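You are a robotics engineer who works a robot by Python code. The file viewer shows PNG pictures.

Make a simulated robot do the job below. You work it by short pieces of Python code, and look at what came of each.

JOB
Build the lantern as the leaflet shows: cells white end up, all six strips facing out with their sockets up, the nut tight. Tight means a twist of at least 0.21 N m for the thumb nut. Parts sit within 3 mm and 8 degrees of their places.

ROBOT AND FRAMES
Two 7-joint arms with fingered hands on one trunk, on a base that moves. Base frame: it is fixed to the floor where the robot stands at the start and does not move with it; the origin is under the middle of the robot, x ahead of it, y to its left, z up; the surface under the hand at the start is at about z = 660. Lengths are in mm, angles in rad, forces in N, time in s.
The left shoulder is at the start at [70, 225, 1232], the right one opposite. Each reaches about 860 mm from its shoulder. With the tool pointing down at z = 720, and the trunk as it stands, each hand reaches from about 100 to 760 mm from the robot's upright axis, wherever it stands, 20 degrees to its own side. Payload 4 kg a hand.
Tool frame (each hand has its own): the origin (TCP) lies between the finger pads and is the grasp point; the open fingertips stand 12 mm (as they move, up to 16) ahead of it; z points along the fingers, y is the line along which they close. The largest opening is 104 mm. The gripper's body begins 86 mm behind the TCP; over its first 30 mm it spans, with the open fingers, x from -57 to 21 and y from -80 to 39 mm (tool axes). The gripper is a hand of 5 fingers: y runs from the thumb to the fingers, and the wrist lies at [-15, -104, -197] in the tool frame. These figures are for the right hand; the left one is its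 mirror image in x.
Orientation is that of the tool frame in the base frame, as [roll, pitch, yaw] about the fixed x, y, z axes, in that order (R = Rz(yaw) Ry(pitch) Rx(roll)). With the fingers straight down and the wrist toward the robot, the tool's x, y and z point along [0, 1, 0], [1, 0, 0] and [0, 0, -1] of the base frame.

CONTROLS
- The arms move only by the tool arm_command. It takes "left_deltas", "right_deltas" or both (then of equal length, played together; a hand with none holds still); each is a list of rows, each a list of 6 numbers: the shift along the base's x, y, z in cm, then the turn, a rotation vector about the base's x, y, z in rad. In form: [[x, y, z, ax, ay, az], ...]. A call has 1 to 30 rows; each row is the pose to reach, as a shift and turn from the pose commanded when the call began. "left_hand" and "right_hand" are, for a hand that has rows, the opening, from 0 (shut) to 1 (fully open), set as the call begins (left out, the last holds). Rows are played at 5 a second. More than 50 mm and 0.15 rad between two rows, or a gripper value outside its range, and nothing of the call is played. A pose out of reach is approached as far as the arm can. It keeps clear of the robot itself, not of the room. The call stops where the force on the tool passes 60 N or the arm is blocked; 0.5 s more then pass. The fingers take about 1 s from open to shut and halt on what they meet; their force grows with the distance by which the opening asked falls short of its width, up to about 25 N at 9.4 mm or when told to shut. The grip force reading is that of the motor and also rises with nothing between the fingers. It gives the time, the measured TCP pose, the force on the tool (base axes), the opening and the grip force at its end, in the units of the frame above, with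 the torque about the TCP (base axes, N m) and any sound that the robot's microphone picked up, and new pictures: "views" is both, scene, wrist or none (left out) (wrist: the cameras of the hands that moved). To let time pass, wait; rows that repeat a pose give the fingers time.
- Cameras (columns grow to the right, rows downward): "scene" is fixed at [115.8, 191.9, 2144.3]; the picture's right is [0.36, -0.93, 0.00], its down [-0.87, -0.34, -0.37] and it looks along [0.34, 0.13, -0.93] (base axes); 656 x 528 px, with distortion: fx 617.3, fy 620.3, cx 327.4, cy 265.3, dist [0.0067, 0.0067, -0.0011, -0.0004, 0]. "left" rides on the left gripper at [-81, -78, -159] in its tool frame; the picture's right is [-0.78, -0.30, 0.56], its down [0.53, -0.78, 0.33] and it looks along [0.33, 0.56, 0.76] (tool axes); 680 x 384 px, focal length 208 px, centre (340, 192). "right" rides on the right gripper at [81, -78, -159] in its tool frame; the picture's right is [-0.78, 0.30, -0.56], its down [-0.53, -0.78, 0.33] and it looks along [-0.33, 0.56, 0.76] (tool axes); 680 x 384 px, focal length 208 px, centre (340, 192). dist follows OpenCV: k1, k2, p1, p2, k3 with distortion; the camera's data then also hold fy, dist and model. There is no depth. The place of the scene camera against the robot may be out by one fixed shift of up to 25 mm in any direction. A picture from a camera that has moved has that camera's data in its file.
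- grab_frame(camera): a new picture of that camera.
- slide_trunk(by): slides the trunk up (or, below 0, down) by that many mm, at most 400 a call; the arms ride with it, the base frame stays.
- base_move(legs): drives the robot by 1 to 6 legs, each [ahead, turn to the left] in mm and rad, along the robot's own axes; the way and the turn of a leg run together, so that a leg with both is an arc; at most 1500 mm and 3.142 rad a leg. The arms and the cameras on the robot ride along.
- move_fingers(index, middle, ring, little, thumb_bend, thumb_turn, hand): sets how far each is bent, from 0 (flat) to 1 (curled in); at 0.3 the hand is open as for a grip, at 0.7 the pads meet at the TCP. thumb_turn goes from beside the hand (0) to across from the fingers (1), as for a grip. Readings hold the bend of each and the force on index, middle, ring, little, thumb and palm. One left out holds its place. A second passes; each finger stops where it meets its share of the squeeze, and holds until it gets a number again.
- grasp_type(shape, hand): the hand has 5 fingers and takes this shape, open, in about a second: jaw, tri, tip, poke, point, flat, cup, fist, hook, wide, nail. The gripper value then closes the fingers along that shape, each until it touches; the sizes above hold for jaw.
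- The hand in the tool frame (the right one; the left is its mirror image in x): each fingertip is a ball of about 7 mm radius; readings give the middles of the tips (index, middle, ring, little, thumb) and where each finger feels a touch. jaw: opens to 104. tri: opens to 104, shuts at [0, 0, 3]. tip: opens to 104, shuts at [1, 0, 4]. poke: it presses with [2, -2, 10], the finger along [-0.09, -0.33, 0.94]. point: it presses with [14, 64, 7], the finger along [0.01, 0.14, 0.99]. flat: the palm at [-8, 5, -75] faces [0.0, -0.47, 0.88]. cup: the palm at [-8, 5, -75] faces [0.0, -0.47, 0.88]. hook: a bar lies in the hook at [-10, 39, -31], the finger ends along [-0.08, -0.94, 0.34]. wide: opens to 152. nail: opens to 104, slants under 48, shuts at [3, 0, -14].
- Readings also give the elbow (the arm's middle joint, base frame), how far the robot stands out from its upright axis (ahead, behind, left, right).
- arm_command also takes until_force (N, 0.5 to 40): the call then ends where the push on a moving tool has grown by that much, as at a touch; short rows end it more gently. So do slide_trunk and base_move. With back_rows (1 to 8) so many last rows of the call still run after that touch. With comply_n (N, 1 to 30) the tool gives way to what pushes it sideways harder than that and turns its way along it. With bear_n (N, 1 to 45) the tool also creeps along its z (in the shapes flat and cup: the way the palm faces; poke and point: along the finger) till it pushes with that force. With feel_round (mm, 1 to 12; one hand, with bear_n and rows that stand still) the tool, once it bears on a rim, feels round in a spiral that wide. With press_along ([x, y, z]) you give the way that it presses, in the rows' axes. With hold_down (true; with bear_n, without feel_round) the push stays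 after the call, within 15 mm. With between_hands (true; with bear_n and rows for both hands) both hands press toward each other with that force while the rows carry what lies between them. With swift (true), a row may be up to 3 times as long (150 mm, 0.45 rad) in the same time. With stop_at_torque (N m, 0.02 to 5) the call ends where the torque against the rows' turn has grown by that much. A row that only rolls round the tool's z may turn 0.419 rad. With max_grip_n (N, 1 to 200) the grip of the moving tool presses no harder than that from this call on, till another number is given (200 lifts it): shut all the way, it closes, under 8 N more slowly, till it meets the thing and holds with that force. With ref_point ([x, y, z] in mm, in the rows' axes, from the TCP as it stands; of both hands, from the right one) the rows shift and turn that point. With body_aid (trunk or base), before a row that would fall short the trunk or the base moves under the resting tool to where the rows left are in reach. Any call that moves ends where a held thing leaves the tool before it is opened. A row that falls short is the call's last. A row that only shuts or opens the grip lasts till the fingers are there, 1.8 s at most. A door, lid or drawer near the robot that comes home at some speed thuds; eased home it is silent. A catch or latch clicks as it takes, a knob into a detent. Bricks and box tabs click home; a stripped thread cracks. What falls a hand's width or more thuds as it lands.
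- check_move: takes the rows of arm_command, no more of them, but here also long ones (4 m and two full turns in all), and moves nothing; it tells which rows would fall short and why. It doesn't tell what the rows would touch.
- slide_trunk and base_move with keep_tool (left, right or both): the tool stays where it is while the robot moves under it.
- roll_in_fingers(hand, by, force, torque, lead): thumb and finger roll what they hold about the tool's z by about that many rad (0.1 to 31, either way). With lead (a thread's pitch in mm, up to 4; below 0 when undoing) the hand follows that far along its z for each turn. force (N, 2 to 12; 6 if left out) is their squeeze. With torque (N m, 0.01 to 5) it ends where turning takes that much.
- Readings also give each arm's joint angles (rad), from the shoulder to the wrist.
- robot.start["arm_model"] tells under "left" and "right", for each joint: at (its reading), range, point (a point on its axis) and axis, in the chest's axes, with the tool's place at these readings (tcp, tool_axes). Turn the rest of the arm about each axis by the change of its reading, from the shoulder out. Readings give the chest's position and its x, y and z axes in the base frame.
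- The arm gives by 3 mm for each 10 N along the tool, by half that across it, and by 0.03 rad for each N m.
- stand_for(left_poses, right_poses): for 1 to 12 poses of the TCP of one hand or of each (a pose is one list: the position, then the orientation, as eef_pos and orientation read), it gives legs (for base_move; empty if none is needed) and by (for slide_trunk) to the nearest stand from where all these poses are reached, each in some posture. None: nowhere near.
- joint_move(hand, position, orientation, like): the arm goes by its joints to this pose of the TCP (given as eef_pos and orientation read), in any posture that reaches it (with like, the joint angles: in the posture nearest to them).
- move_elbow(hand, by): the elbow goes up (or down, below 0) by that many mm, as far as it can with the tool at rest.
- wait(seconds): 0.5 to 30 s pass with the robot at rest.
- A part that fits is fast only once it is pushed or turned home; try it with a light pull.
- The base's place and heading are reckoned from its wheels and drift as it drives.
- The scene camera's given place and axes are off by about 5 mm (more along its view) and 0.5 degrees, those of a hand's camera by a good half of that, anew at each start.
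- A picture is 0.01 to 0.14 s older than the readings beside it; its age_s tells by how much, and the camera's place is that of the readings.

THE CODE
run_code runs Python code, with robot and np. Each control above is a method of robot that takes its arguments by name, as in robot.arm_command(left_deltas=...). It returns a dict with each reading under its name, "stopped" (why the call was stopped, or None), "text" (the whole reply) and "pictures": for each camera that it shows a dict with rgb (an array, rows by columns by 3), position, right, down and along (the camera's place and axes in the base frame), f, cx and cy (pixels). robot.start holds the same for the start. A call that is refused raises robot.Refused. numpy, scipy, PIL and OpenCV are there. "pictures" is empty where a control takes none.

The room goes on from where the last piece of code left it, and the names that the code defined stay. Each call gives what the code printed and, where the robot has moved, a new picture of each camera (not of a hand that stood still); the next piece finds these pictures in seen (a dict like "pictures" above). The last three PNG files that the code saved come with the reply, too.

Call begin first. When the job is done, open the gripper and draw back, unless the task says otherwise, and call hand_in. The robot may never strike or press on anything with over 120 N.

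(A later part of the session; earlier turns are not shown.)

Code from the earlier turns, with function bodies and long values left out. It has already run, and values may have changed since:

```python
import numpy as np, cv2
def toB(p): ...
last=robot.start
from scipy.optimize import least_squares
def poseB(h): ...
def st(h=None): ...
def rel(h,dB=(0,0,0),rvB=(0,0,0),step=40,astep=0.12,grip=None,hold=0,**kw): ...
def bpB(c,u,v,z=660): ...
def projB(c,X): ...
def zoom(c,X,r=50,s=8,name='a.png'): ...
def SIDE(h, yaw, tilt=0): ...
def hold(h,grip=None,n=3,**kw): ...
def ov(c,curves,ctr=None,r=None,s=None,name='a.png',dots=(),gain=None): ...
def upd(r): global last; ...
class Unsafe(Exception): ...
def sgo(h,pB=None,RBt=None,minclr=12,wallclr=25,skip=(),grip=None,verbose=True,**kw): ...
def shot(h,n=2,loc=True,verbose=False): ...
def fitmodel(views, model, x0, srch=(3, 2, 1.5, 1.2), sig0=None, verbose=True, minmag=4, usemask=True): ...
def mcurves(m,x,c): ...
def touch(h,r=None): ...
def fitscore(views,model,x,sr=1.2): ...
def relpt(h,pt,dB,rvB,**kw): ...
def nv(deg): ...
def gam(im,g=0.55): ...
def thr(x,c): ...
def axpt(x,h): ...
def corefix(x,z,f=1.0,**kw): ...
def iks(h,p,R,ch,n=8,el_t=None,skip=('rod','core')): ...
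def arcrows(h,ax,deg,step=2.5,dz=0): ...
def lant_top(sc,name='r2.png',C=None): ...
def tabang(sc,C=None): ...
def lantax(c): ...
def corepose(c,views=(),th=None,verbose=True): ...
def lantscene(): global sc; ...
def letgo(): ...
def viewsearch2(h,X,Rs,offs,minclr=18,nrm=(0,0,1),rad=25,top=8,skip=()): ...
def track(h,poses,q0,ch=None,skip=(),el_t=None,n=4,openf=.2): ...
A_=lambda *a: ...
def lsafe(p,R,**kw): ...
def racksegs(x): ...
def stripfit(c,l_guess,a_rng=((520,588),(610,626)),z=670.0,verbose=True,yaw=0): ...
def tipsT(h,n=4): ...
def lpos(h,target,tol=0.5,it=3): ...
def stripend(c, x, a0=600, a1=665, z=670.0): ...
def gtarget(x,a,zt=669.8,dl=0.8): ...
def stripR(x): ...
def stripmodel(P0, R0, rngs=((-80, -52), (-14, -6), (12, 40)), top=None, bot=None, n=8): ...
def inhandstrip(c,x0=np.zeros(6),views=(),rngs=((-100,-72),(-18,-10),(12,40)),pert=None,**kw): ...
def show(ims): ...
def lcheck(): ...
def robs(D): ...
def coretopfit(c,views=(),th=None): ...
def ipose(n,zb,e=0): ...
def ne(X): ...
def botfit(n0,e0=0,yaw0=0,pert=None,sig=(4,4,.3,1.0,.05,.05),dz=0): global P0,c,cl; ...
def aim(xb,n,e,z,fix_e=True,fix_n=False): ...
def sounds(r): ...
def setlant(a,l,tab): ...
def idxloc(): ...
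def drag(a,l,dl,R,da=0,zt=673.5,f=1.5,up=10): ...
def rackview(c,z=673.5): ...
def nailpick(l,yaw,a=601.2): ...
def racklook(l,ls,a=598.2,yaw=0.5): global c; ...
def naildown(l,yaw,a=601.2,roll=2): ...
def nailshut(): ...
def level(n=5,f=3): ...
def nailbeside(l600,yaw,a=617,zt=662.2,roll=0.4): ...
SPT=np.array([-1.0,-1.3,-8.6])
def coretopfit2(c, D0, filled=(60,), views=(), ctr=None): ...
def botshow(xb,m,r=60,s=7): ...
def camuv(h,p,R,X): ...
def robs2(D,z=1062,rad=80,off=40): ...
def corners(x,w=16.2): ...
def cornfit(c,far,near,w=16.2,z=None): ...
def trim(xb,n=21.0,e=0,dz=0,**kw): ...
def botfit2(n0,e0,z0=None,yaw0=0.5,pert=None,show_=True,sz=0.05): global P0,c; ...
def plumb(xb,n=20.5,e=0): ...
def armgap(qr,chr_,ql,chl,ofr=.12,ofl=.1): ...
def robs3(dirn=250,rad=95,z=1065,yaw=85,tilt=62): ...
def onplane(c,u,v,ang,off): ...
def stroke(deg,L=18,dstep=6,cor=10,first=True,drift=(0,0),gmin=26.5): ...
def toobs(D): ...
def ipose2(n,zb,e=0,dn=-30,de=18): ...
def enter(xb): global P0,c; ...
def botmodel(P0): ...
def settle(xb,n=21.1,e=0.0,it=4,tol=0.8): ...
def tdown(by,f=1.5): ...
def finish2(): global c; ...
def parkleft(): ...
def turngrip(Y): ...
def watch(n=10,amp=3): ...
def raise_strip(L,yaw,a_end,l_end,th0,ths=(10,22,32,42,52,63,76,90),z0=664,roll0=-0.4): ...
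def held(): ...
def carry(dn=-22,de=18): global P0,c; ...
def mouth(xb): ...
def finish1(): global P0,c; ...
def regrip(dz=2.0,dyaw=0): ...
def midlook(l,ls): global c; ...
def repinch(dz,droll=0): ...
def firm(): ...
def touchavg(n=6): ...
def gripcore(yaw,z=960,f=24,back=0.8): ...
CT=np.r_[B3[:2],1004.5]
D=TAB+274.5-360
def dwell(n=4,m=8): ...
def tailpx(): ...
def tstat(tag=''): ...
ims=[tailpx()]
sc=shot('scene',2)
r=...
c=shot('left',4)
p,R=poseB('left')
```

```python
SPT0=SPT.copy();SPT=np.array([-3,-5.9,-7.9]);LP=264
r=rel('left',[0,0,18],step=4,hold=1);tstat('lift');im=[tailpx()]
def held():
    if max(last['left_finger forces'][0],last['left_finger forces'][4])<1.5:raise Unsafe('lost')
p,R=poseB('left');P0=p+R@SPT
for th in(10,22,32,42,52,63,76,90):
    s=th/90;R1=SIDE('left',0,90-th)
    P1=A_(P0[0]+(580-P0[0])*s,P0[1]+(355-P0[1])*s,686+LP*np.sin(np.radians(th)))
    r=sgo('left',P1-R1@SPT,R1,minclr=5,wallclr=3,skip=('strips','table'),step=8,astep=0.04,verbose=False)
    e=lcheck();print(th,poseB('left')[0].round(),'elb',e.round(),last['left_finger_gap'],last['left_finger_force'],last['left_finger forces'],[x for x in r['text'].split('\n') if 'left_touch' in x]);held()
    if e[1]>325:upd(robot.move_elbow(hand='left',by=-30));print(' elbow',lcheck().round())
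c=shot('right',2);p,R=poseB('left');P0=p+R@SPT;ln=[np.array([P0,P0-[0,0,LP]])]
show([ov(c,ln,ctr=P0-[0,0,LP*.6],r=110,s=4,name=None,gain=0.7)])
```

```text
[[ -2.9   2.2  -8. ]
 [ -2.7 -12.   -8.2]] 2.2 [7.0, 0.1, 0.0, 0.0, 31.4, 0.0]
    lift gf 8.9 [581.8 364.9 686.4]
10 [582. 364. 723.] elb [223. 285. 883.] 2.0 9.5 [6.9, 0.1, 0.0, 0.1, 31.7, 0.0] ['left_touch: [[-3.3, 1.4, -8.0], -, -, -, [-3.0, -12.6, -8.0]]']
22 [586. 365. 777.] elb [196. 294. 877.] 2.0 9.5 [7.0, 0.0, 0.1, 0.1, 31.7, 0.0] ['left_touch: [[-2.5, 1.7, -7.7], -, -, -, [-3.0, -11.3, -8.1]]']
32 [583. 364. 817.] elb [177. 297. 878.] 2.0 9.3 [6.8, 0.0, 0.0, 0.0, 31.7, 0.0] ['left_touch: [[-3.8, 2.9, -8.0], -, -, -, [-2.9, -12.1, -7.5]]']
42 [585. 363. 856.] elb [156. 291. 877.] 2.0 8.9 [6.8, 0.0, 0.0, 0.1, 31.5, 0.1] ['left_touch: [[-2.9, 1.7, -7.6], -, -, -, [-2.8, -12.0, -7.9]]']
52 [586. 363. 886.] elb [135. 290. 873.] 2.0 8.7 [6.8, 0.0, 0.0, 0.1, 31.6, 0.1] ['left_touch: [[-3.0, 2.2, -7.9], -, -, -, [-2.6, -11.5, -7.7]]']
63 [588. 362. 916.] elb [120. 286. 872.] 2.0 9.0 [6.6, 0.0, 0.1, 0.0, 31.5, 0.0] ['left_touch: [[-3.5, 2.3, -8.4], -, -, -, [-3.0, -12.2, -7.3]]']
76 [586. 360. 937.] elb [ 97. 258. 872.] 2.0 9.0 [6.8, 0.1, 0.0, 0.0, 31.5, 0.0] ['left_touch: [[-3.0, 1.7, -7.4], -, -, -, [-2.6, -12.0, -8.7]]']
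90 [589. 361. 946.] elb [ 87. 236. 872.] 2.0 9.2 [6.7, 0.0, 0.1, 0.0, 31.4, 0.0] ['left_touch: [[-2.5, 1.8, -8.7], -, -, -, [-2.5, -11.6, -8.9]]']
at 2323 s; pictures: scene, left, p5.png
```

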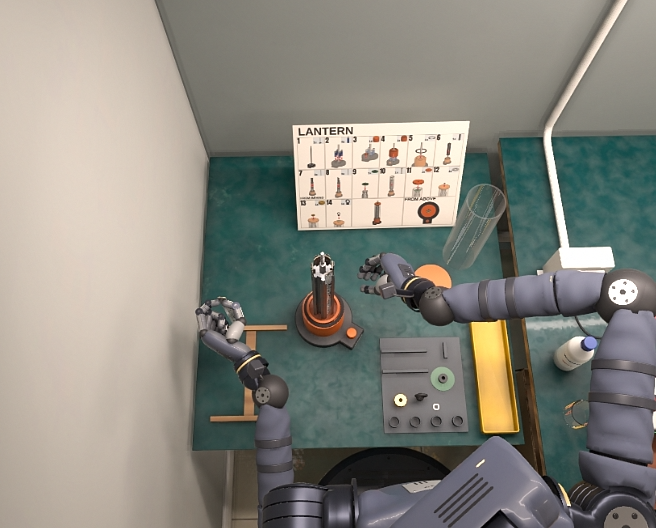

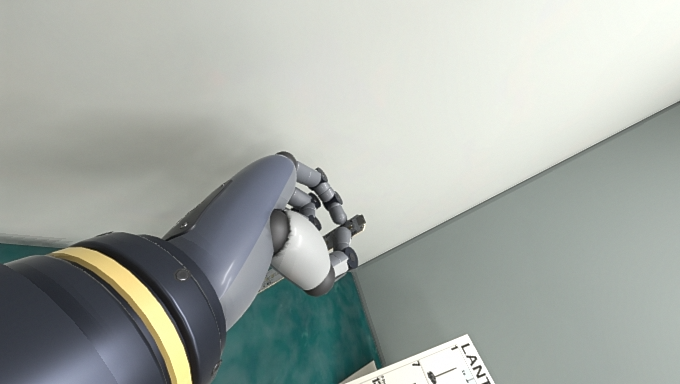

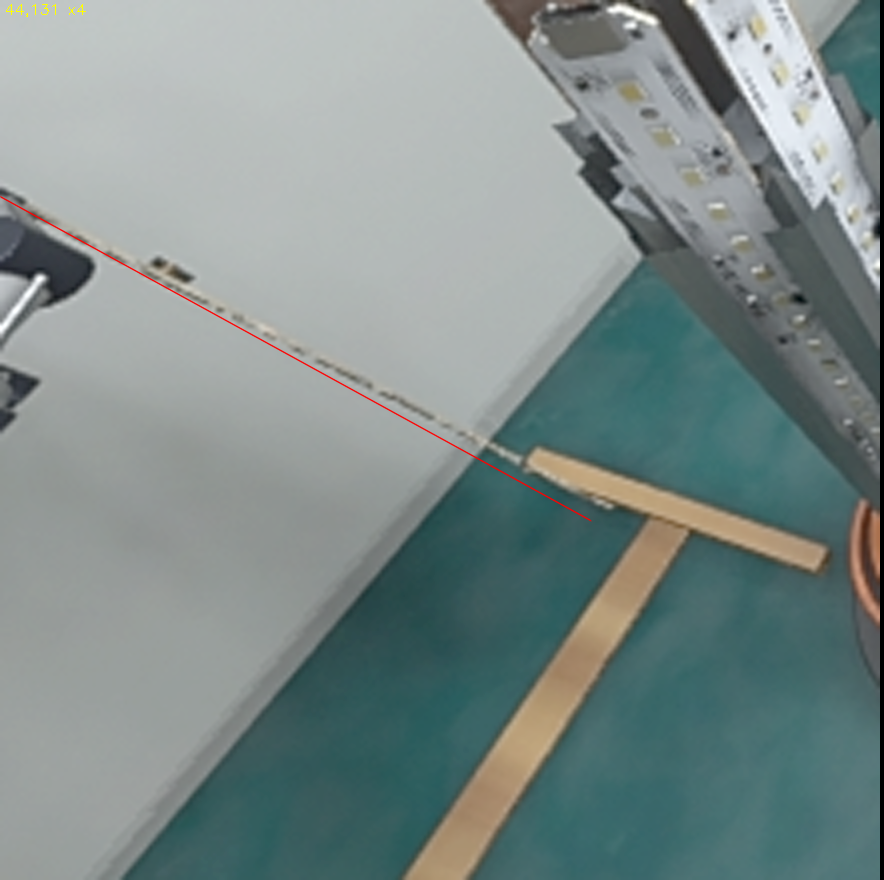

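```python
for by in(15,-15,15):
    r=upd(robot.slide_trunk(by=float(by),until_force=15,keep_tool='right'));print(r['stopped'],r['left_finger forces'],r['left_finger_gap']);held()
for k in range(4):
    by=min(70,1436-last['chest position'][2])
    if by<2:break
    r=upd(robot.slide_trunk(by=float(by),until_force=15,keep_tool='right'));print(r['stopped'],r['chest position'][2],r['left_finger forces'],r['left_finger_gap']);held()
sgo('right',*robs2(D),minclr=15,step=25,astep=0.1,until_force=4);held()
c=shot('right',3); xk,mk=coretopfit2(c,D,filled=(60,120,180,240,300),ctr=CT);print(xk)
```

```text
None [6.7, 0.1, 0.0, 0.0, 31.3, 0.0] 2.0
None [6.8, 0.0, 0.0, 0.0, 31.1, 0.0] 2.0
None [6.7, 0.0, 0.0, 0.0, 31.2, 0.1] 2.0
None 1272.7 [6.7, 0.1, 0.0, 0.1, 31.0, 0.1] 2.0
None 1343.3 [6.7, 0.1, 0.1, 0.0, 30.9, 0.1] 2.0
None 1415.8 [6.6, 0.0, 0.0, 0.0, 30.8, 0.0] 2.0
None 1434.4 [6.8, 0.0, 0.1, 0.0, 30.8, 0.0] 2.0
right [582.4  66.5 882.9] elb [ 366. -190. 1194.] [(41, 'core', 51), (55, 'rod', 51)]
best [ 617.23  145.59 1006.49  146.09] score 19 of 60
[ 617.23  145.59 1006.49  146.09]
at 2347 s; pictures: scene, right, left
```

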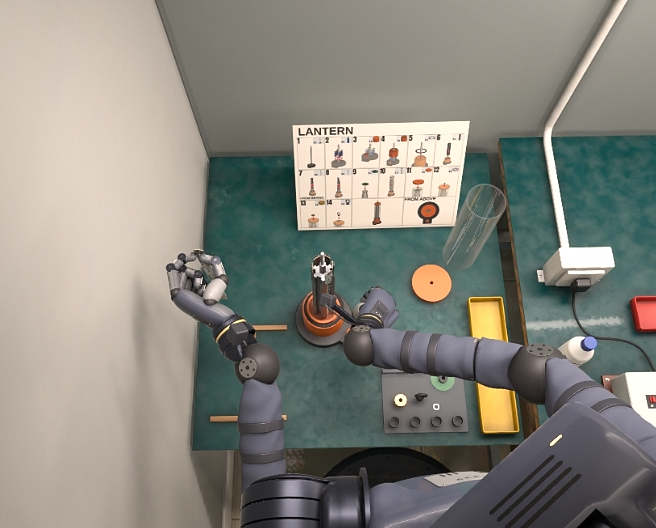

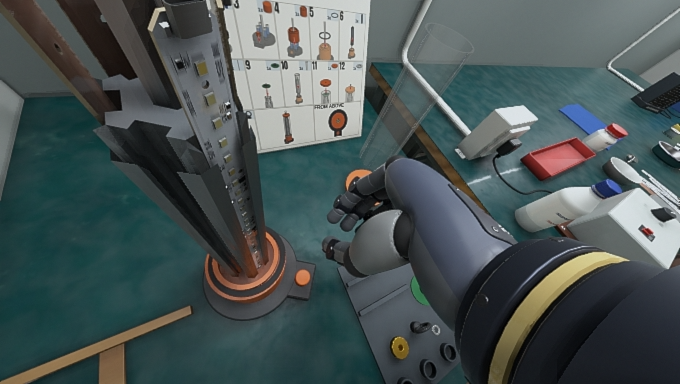

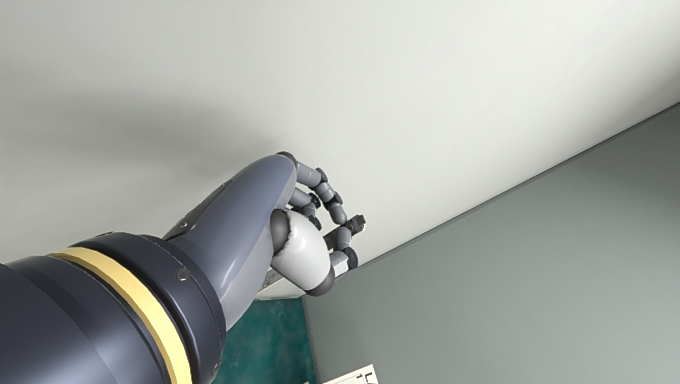

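```python
show([ov(c,mcurves(mk,xk,c),ctr=np.r_[xk[:2],1000]+14*nv(D),r=85,s=5,name=None,gain=0.7)])
```

```text
at 2347 s; pictures: p6.png
```

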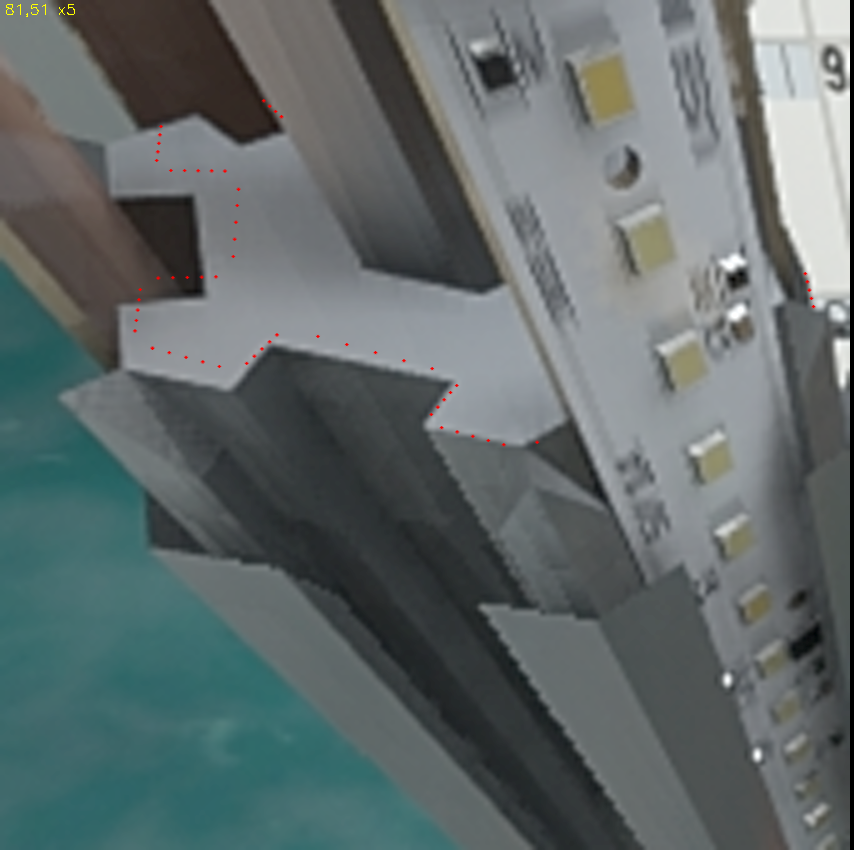

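```python
uv=np.array([(273,346),(455,380),(232,388),(427,428),(121,369),(522,444),(119,306),(108,197),(205,296),(193,196),(107,145)])/5+[81,51]-0.4
pts=[(0,14.25,-5.11),(0,14.25,5.11),(0,18.43,-5.11),(0,18.43,5.11),(0,18.43,-10.64),(0,18.43,10.64),(-60,18.43,5.11),(-60,18.43,-5.11),(-60,14.25,5.11),(-60,14.25,-5.11),(-60,18.43,-10.64)]
def PP(x):return np.array([x[:3]+n*nv(x[3]+o)+e*nv(x[3]+o+90) for o,n,e in pts])
s=least_squares(lambda x:np.r_[(projB(c,PP(x))-uv).ravel(),(x[2]-1004.5)*0.5],[617,146,1004.5,146]);print(s.x,np.abs(s.fun).max().round(2),s.fun.std().round(2))
xk=fitmodel([c],mk,s.x,srch=(2,1.5,1.2),sig0=[1,1,.5,2],verbose=False);print(xk,fitscore([c],mk,xk))
show([ov(c,mcurves(mk,xk,c),ctr=np.r_[xk[:2],1000]+14*nv(D),r=85,s=5,name=None,gain=0.7)])
```

```text
[ 619.7   148.28 1004.49  152.59] 0.51 0.32
[ 619.38  148.14 1004.54  152.26] 54.25285584363999
at 2347 s; pictures: p0.png
```

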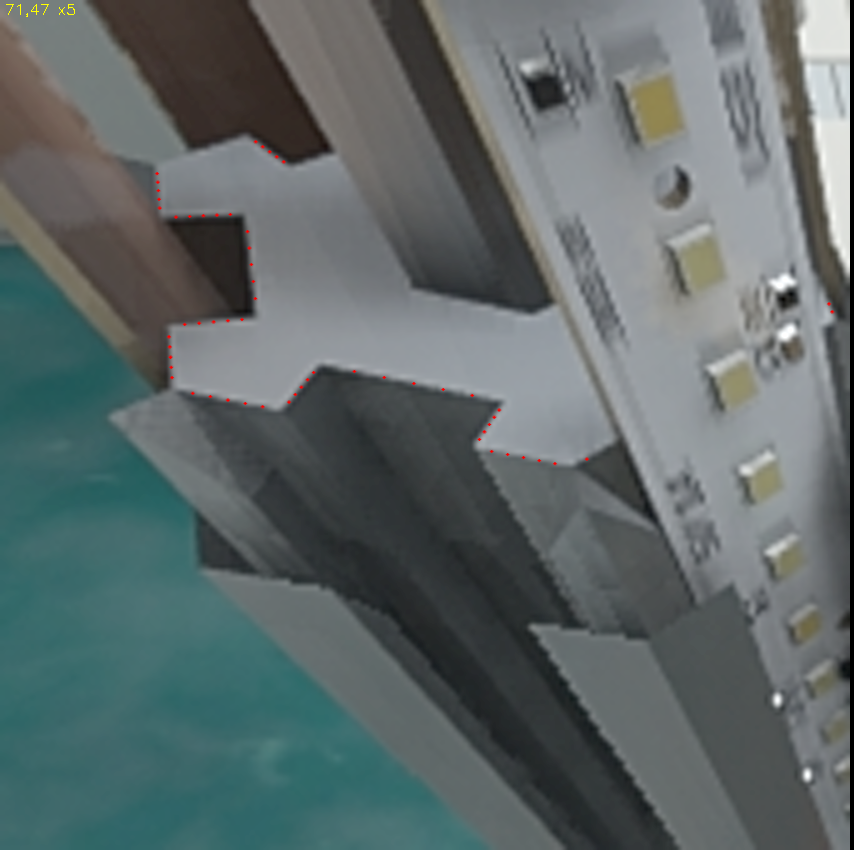

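```python
CT=xk[:3].copy();D=xk[3];TAB=D-274.5+360;setlant(CT[0],CT[1],TAB)
carry(8,-3)
```

```text
left [ 589.9  270.  1287.1] elb [ 122.  265. 1116.] [(137, 'wall', 35), (203, 'rod', 26)]
left [ 580.4  190.5 1278.7] elb [ 108.  312. 1132.] [(88, 'wall', 64), (167, 'rod', 25)]
left [ 599.2  169.9 1276.2] elb [ 128.  292. 1120.] [(111, 'wall', 64), (152, 'rod', 25)]
['left_touch: [[-3.1, 1.7, -8.0], -, -, -, [-3.5, -11.6, -8.4]]'] gap 2.0 ff [6.7, 0.0, 0.0, 0.0, 30.5, 0.1] tips [-4.8, 6.2, -14.8] [-3.1, -12.2, -15.5]
[  35.7   -3.9 1279.3]
at 2354 s; pictures: scene, left, p1.png
```

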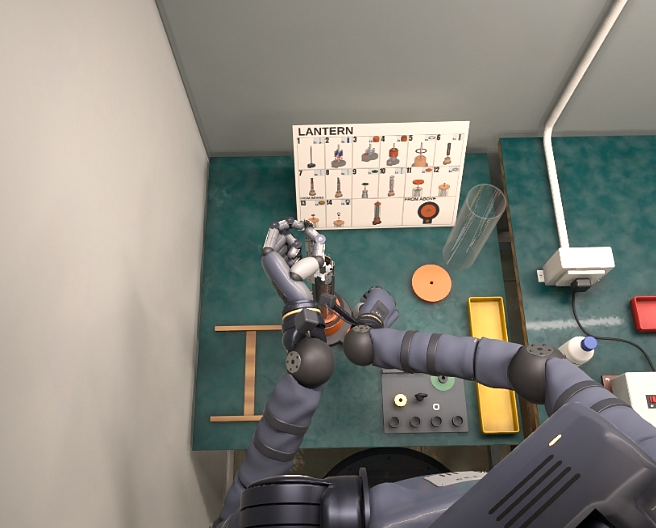

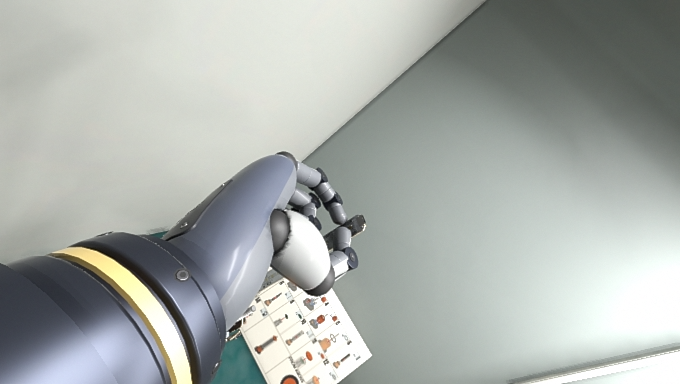

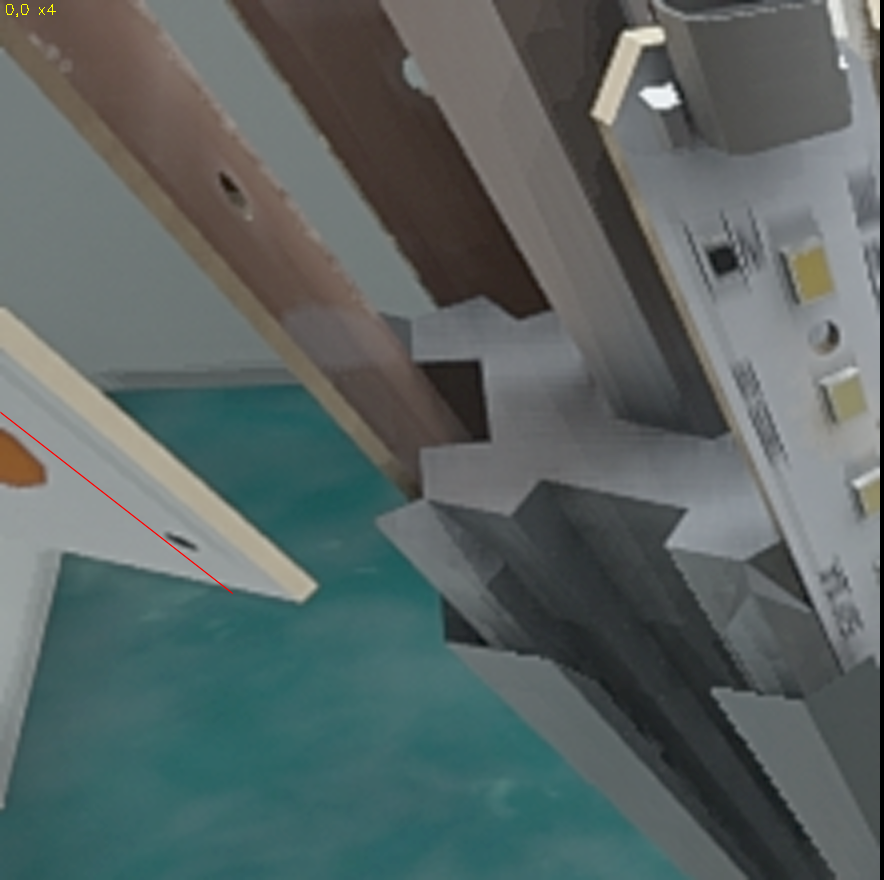

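```python
x,f=cornfit(c,(58/4,550/4),(302/4,603/4));print(x,P0[2]-x[2])
x2,f2=cornfit(c,(58/4,550/4),(302/4,603/4),z=P0[2]-LP);print(x2,f2)
show([gam(zoom(c,np.r_[CT[:2],1016]+36*nv(D),r=60,s=7,name=None))])
```

```text
[ 20.96 -32.13 992.22  -3.68] 287.12890593706106
[  34.73   -7.01 1014.81  -17.48] [-4.71 -9.79  5.53  8.45 -2.68]
at 2354 s; pictures: p2.png
```

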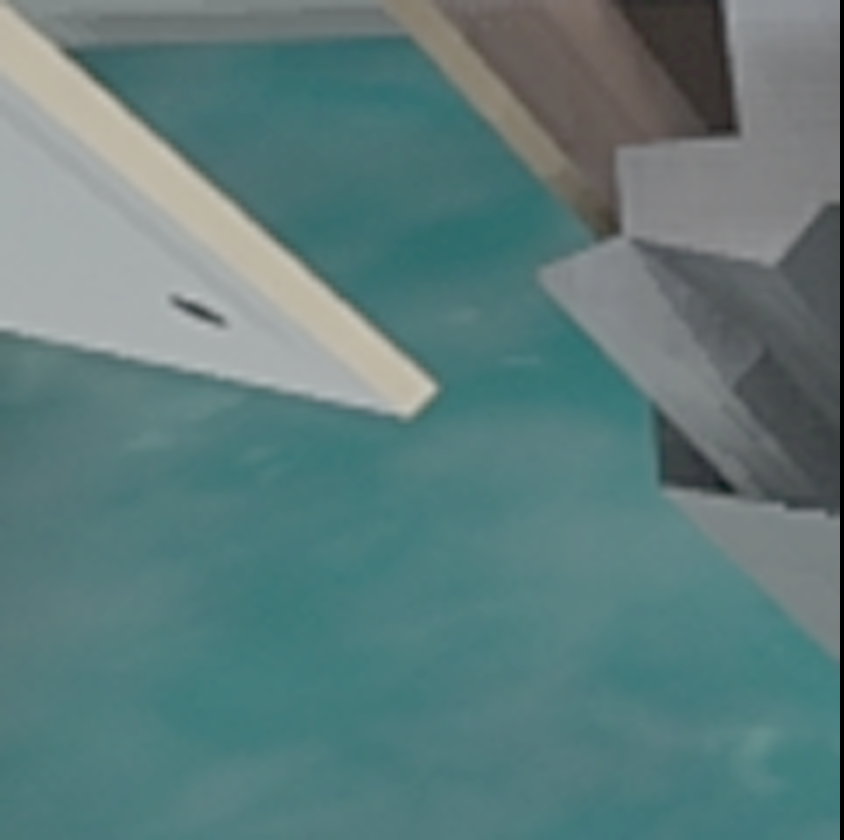

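```python
zb=P0[2]-LP
pn=bpB(c,302/4-.4,603/4-.4,zb);pf=bpB(c,58/4-.4,550/4-.4,zb);print(ne(pn),ne(pf))
d=pn-pf;yaw=np.degrees(np.arctan2(d[1],d[0]))%360-(D+90);print(yaw,np.linalg.norm(d))
ctrb=pn-8.1*d/np.linalg.norm(d);x=np.r_[ne(ctrb),yaw];print(x)
aim(x,27,0,1011,fix_n=True)
c=shot('right',2);p,R=poseB('left');P0=p+R@SPT;print(ne(P0));touch('left')
show([ov(c,[np.array([P0-[0,0,LP-30],P0-[0,0,LP]])],ctr=(110,110),r=110,s=4,name=None,gain=0.7)])
```

```text
[  35.5   -1.  1015.3] [  34.8  -11.9 1015.3]
-3.6597248160660456 10.946517885489325
[  35.     -9.   1015.3    -3.66]
[  28.9   -0.7 1273.9]
['left_touch: [[-2.5, 1.9, -8.4], -, -, -, [-2.5, -12.3, -8.4]]'] gap 2.0 ff [6.6, 0.0, 0.0, 0.1, 30.5, 0.0] tips [-4.8, 6.2, -14.8] [-3.1, -12.2, -15.5]
at 2355 s; pictures: scene, left, p3.png
```

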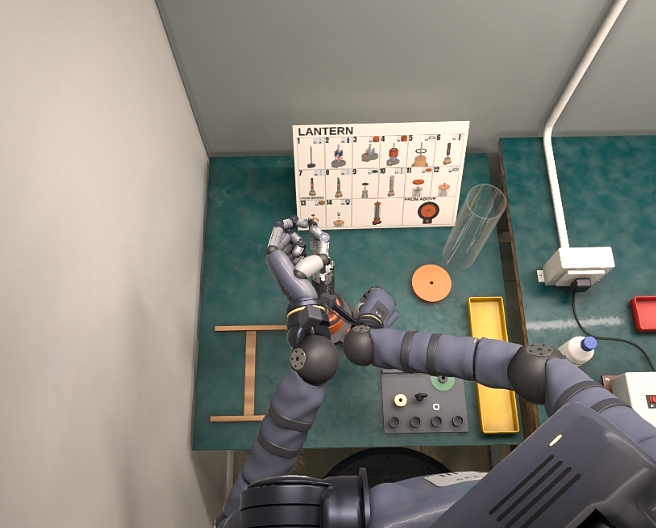

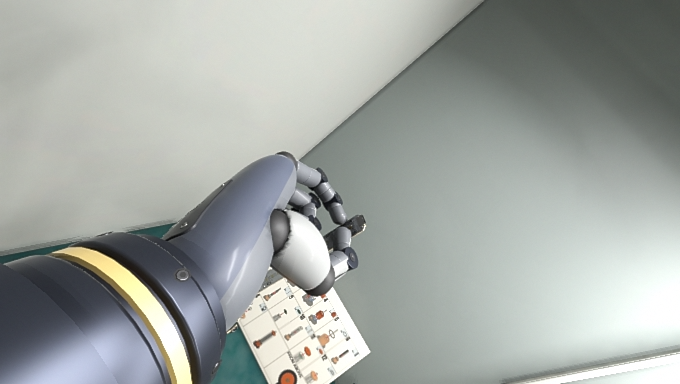

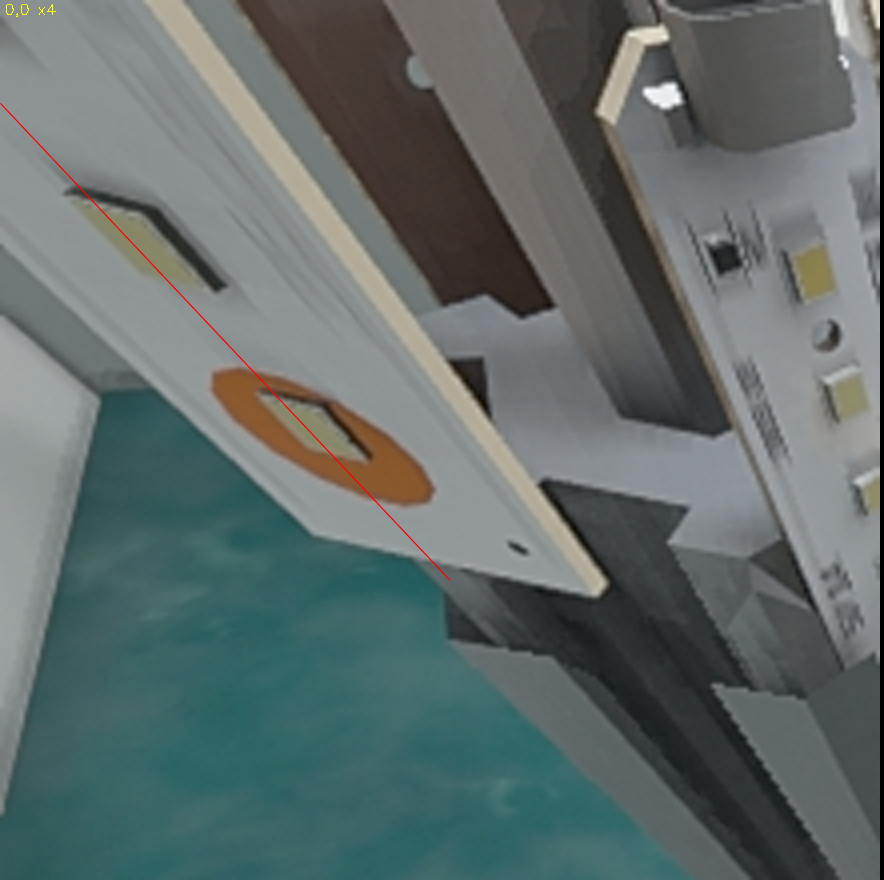

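```python
x,f=cornfit(c,(314/4-.4,534/4-.4),(598/4-.4,597/4-.4));print(x,P0[2]-x[2])
LP=float(np.clip(P0[2]-x[2],261,267));print(LP)
xb=botfit2(x[0],x[1],yaw0=x[3],pert=[(0,0),(-.5,-.5),(.5,.5)])
```

```text
[  27.55   -0.92 1009.84   -3.06] 264.0557711219782
264.0557711219782
best [  27.74   -0.76 1009.84   -3.29   16.2     1.2 ] score 48 of 56
pinch [  28.9   -0.7 1273.9]
at 2355 s; pictures: p4.png
```

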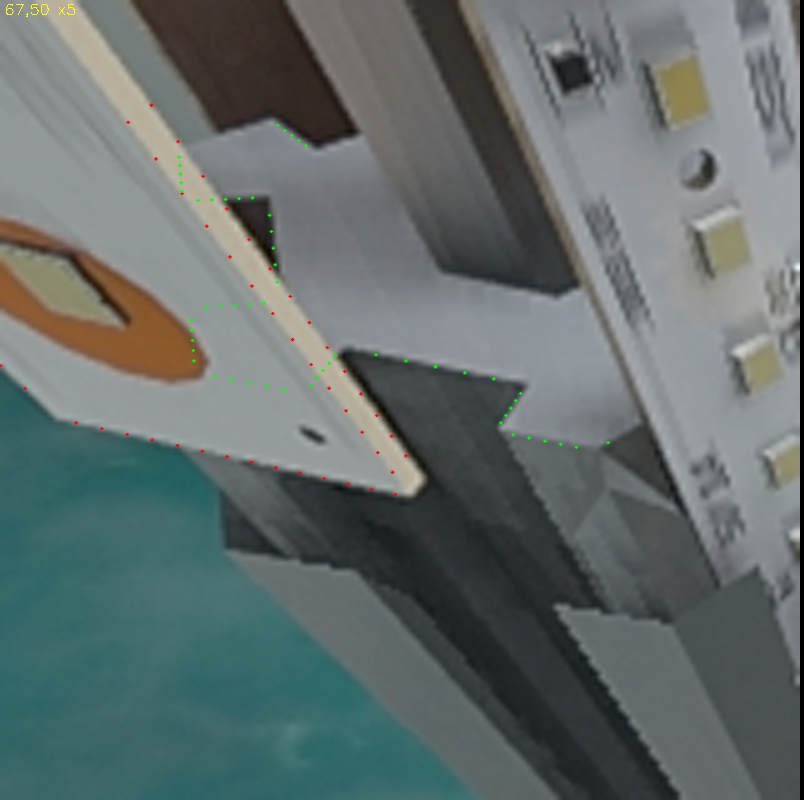

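```python
relpt('left',P0,[0,0,0],np.radians([0,0,3.2]),astep=0.02,hold=2)
xb=botfit2(27.7,-0.7,yaw0=0,show_=False)
trim(xb,23,0,dz=1008.5-xb[2]);xb=botfit2(23,0,yaw0=xb[3],show_=False)
xb,ok=settle(xb,n=21.8,tol=1.0);print(ok,xb)
xb=botfit2(xb[0],xb[1],yaw0=xb[3]);touch('left')
```

```text
best [  27.53    0.05 1010.35   -0.28   16.2     1.2 ] score 50 of 56
pinch [  28.6   -0.  1274.4]
best [  22.82    0.56 1008.33   -0.55   16.2     1.2 ] score 50 of 56
pinch [  24.8   -0.6 1272.4]
best [  21.96   -0.48 1007.73   -0.21   16.2     1.2 ] score 51 of 56
pinch [  23.1   -1.6 1271.8]
True [  21.96   -0.48 1007.73   -0.21   16.2     1.2 ]
best [  21.96   -0.5  1007.73   -0.2    16.2     1.2 ] score 51 of 56
pinch [  23.1   -1.6 1271.8]
['left_touch: [[-2.4, 1.9, -7.5], -, -, -, [-3.5, -12.4, -8.0]]'] gap 2.0 ff [6.7, 0.0, 0.0, 0.0, 30.5, 0.1] tips [-4.8, 6.2, -14.8] [-3.1, -12.2, -15.5]
at 2358 s; pictures: scene, left, p5.png
```

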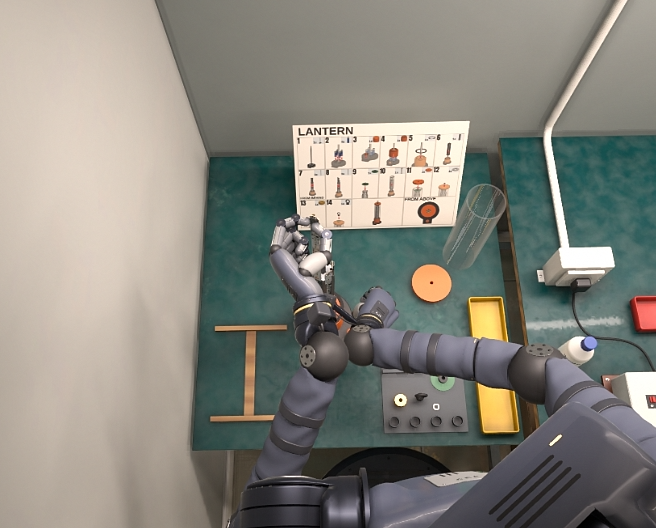

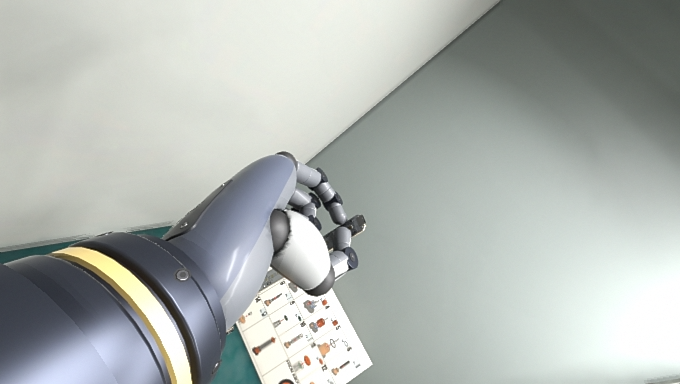

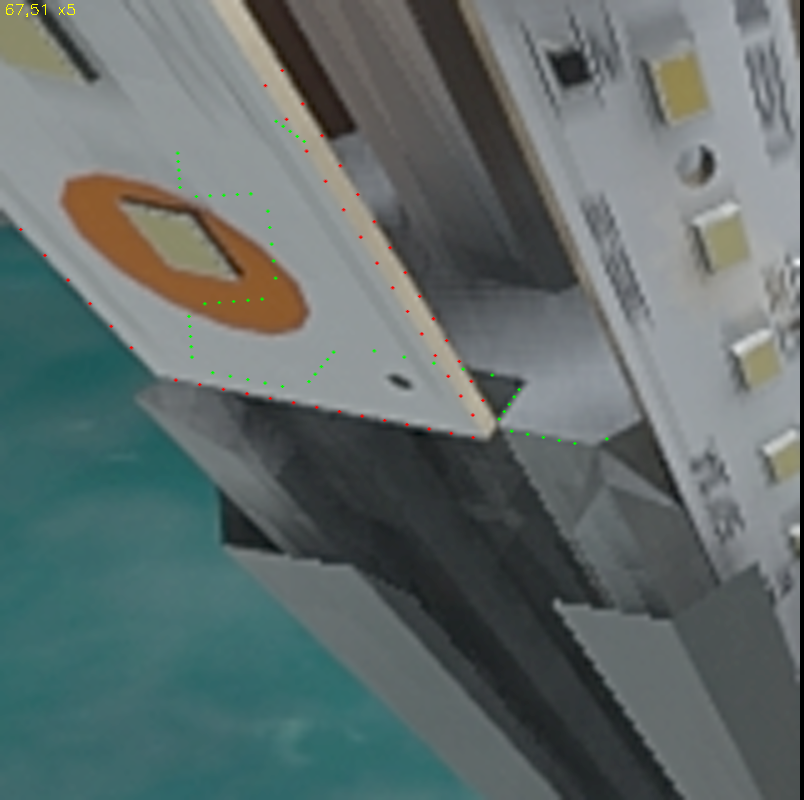

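```python
r=tdown(xb[2]-998.5,2.0)
xb=botfit2(21.5,0,yaw0=xb[3],show_=False)
if not(r['stopped'] or abs(xb[1])>2 or xb[0]>25):
    r=rel('left',-(xb[0]-17.5)*nv(D)-xb[1]*nv(D+90),step=1.5,until_force=2.5,hold=1);print(r['stopped']);touch('left')
xb=botfit2(20,0)
```

```text
None [ 0.5 -0.6  0.1] [  22.7   -0.2 1262.1]
best [ 21.53  -0.59 998.04   0.3   16.2    1.2 ] score 49 of 56
pinch [  22.7   -0.2 1262.1]
None
['left_touch: [[-3.3, 1.0, -7.7], -, -, -, [-3.4, -11.7, -8.1]]'] gap 2.0 ff [6.7, 0.0, 0.1, 0.0, 30.7, 0.1] tips [-4.8, 6.2, -14.8] [-3.1, -12.2, -15.5]
best [ 18.41  -0.66 997.35   0.51  16.2    1.2 ] score 50 of 56
pinch [  19.1   -1.2 1261.4]
at 2360 s; pictures: scene, left, p6.png
```

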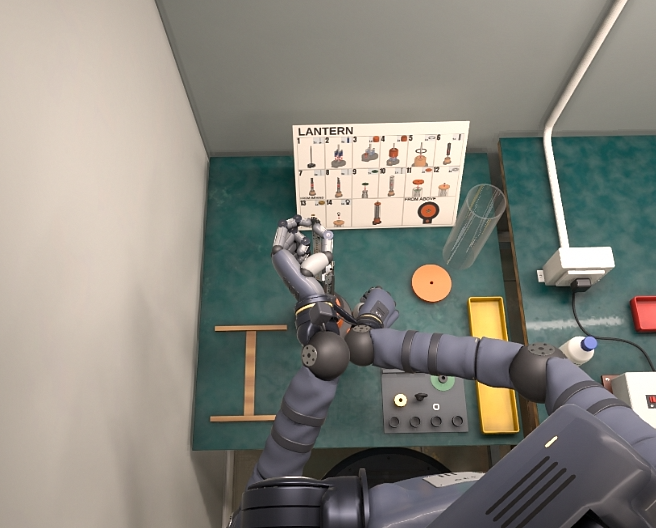

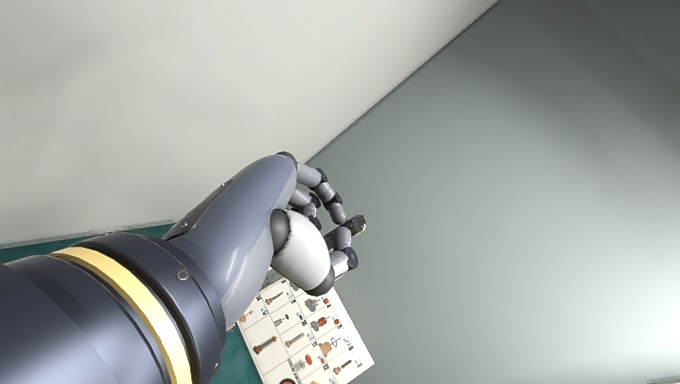

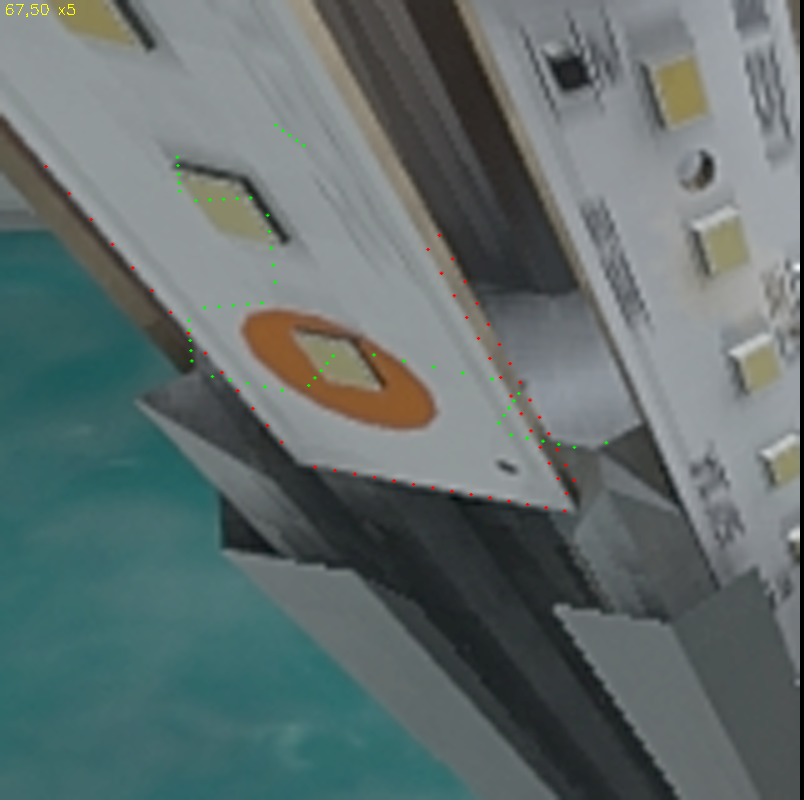

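```python
trim(xb,19.5,0);xb=botfit2(19.5,0,show_=False)
if abs(xb[0]-19.5)>0.9 or abs(xb[1])>1.0:
    trim(xb,19.4,0);xb=botfit2(19.5,0,show_=False)
if abs(xb[0]-19.3)<1.1 and abs(xb[1])<1.2:r=tdown(19,2.0);touch('left')
c=shot('right',2);show([gam(zoom(c,np.r_[CT[:2],990]+18*nv(D),r=80,s=5,name=None))])
```

```text
best [ 19.11   0.6  999.32  -0.35  16.2    1.2 ] score 52 of 56
pinch [  19.6    1.3 1263.4]
None [0.4 0.8 0.8] [  20.3   -1.5 1243.5]
['left_touch: [[-2.4, 1.8, -8.0], -, -, -, [-3.0, -11.5, -8.1]]'] gap 2.0 ff [6.7, 0.1, 0.0, 0.0, 31.3, 0.0] tips [-4.8, 6.2, -14.8] [-3.1, -12.2, -15.5]
at 2363 s; pictures: scene, left, p0.png
```

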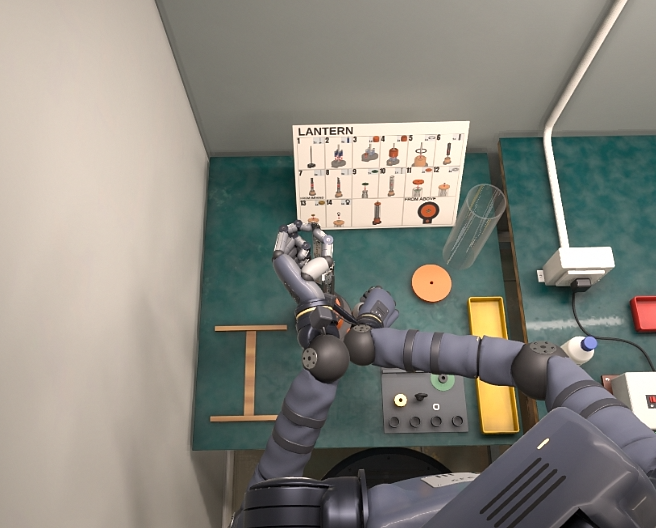

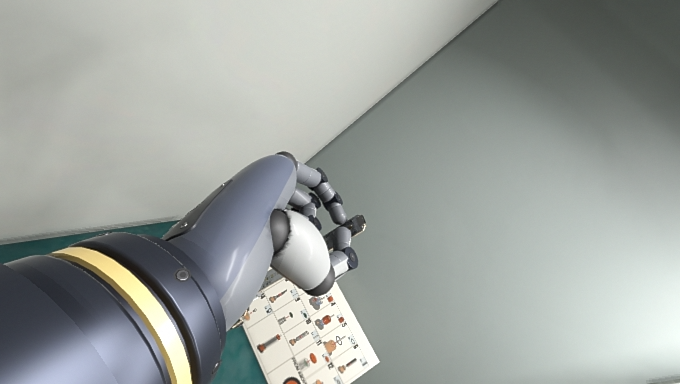

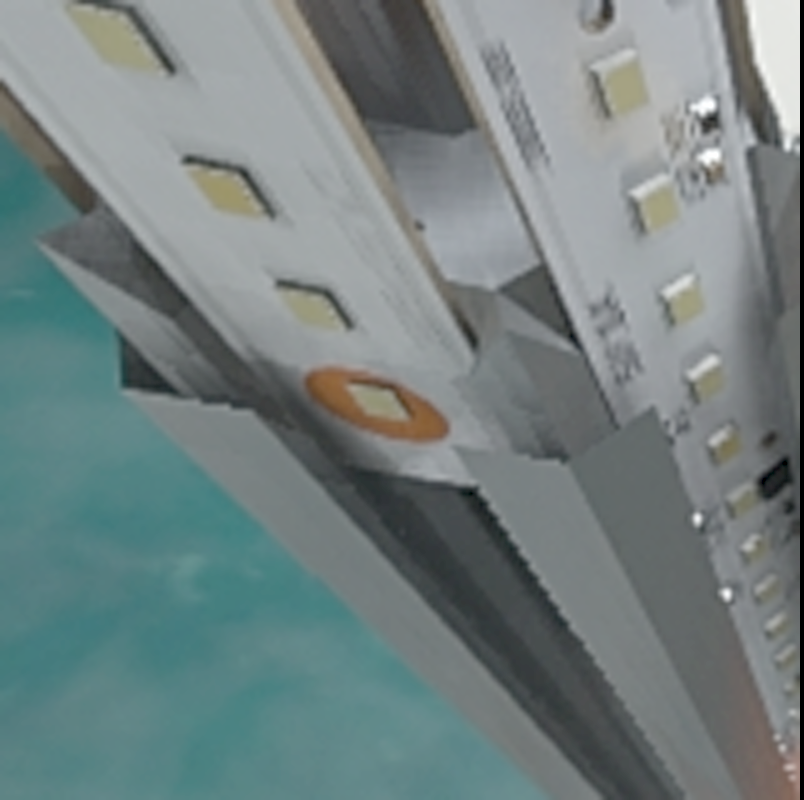

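```python
finish1();st('left')
```

```text
None [-0.7  0.2  0. ] [  18.5    0.2 1219.4]
gaps [124, 63, 62, 85]
right [635.5  77.1 892.4] elb [ 409. -299. 1183.] [(35, 'core', 34), (55, 'rod', 34)]
None [-0.7  0.7 -1. ] [  18.8    0.8 1129.7]
['left_touch: [-, -, -, -, [-2.5, -5.7, -9.3]]'] gap 0.2 ff [0.0, 0.0, 0.0, 0.1, 23.1, 0.0] tips [-4.9, 2.0, -15.2] [-2.9, -9.0, -15.0]
left B [ 611.88  158.27 1126.4 ] z [0.91, -0.413, -0.031] y [0.413, 0.911, -0.008] F [-0.68  0.71 -1.  ] T [-0.02, -0.05, 0.03] gap 0.2 gf 8.5 ff [0.0, 0.0, 0.0, 0.1, 23.1, 0.0] elb [141.75 259.68 968.2 ] q [-0.1, 0.24, -0.3, 2.31, -0.74, -0.87, 2.33]
at 2374 s; pictures: scene, right, left, p1.png
```

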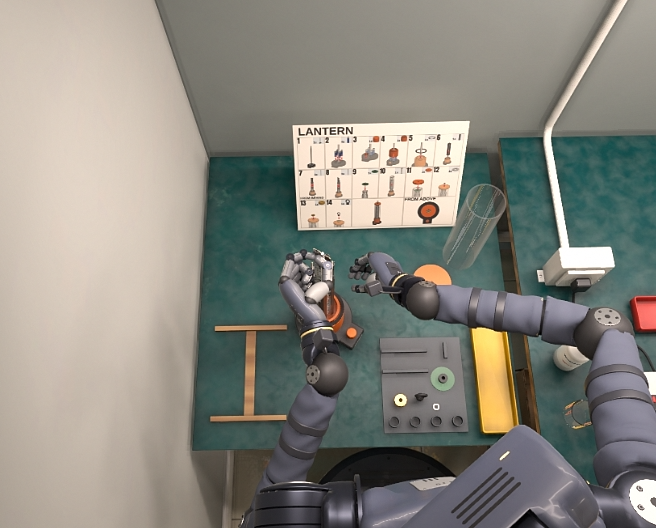

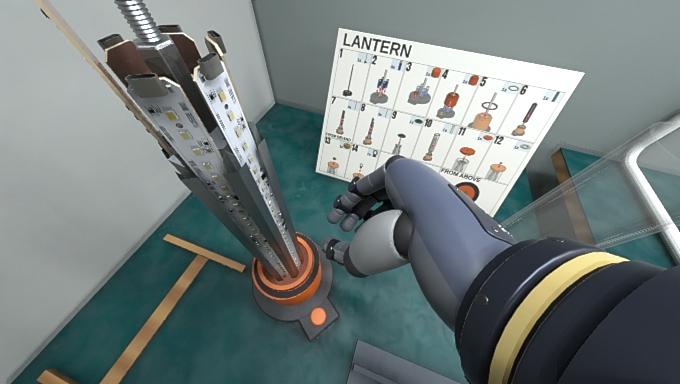

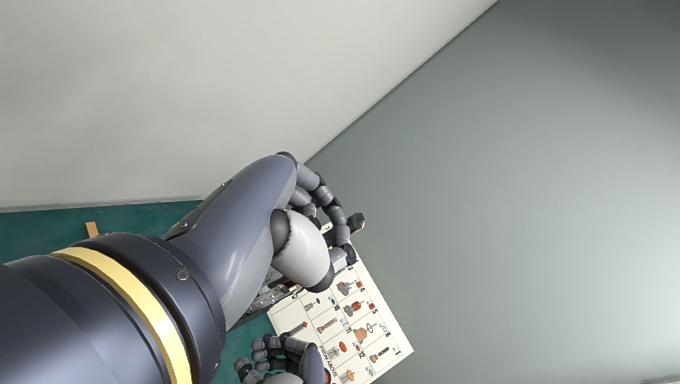

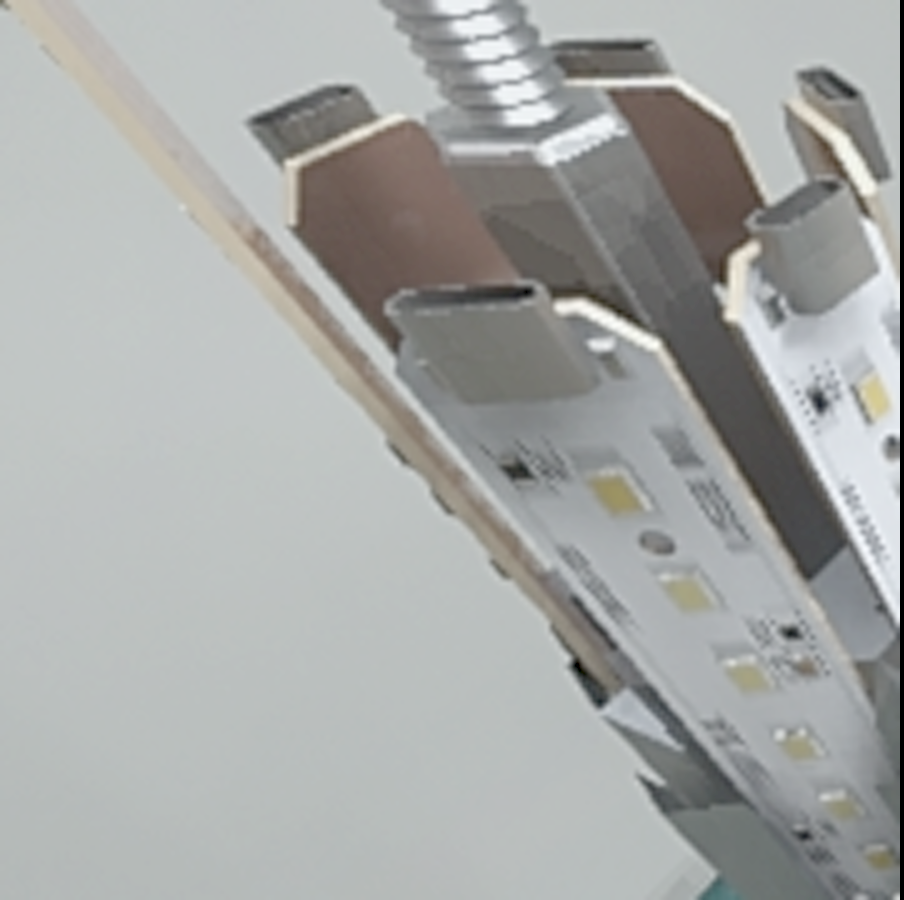

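```python
zs=1038.8-285+LP+4
for k in range(5):
    p,R=poseB('left');pn=ne(p+R@SPT)
    if pn[2]-zs<1.5:break
    if abs(pn[0]-19.3)>1.4 or abs(pn[1])>1.6:rel('left',0.7*((19.3-pn[0])*nv(D)-pn[1]*nv(D+90)),step=2,until_force=3,hold=1)
    r=tdown(min(pn[2]-zs,40),3.0);touch('left');held()
    if r['stopped'] or toB(r['left_ft_force'])[2]>2.5:break
c=shot('right',2);show([gam(zoom(c,np.r_[CT[:2],1025]+18*nv(D+20),r=90,s=5,name=None))])
```

```text
None [-0.3  0.  -0.3] [  19.3    1.7 1090. ]
['left_touch: [-, -, -, -, [-2.3, -6.5, -9.0]]'] gap 0.2 ff [0.1, 0.0, 0.0, 0.0, 24.0, 0.0] tips [-4.9, 2.0, -15.2] [-3.1, -7.5, -15.6]
  >> stopped: the held thing left the tool; the commanded pose is now the measured one
the held thing left the tool; the commanded pose is now the measured one [-0.3  0.5 -0.1] [  19.6    0.4 1086.1]
[] gap 0.2 ff [0.0, 0.1, 0.0, 0.0, 0.0, 0.0] tips [-5.2, 1.7, -15.3] [-2.0, -5.5, -15.7]
Traceback (most recent call last):
  File "code425", line 6, in <module>
    r=tdown(min(pn[2]-zs,40),3.0);touch('left');held()
                                                ~~~~^^
  File "code413", line 4, in held
    if max(last['left_finger forces'][0],last['left_finger forces'][4])<1.5:raise Unsafe('lost')
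                                                                            ^^^^^^^^^^^^^^^^^^^^
Unsafe: lost
at 2380 s; pictures: scene, left
```

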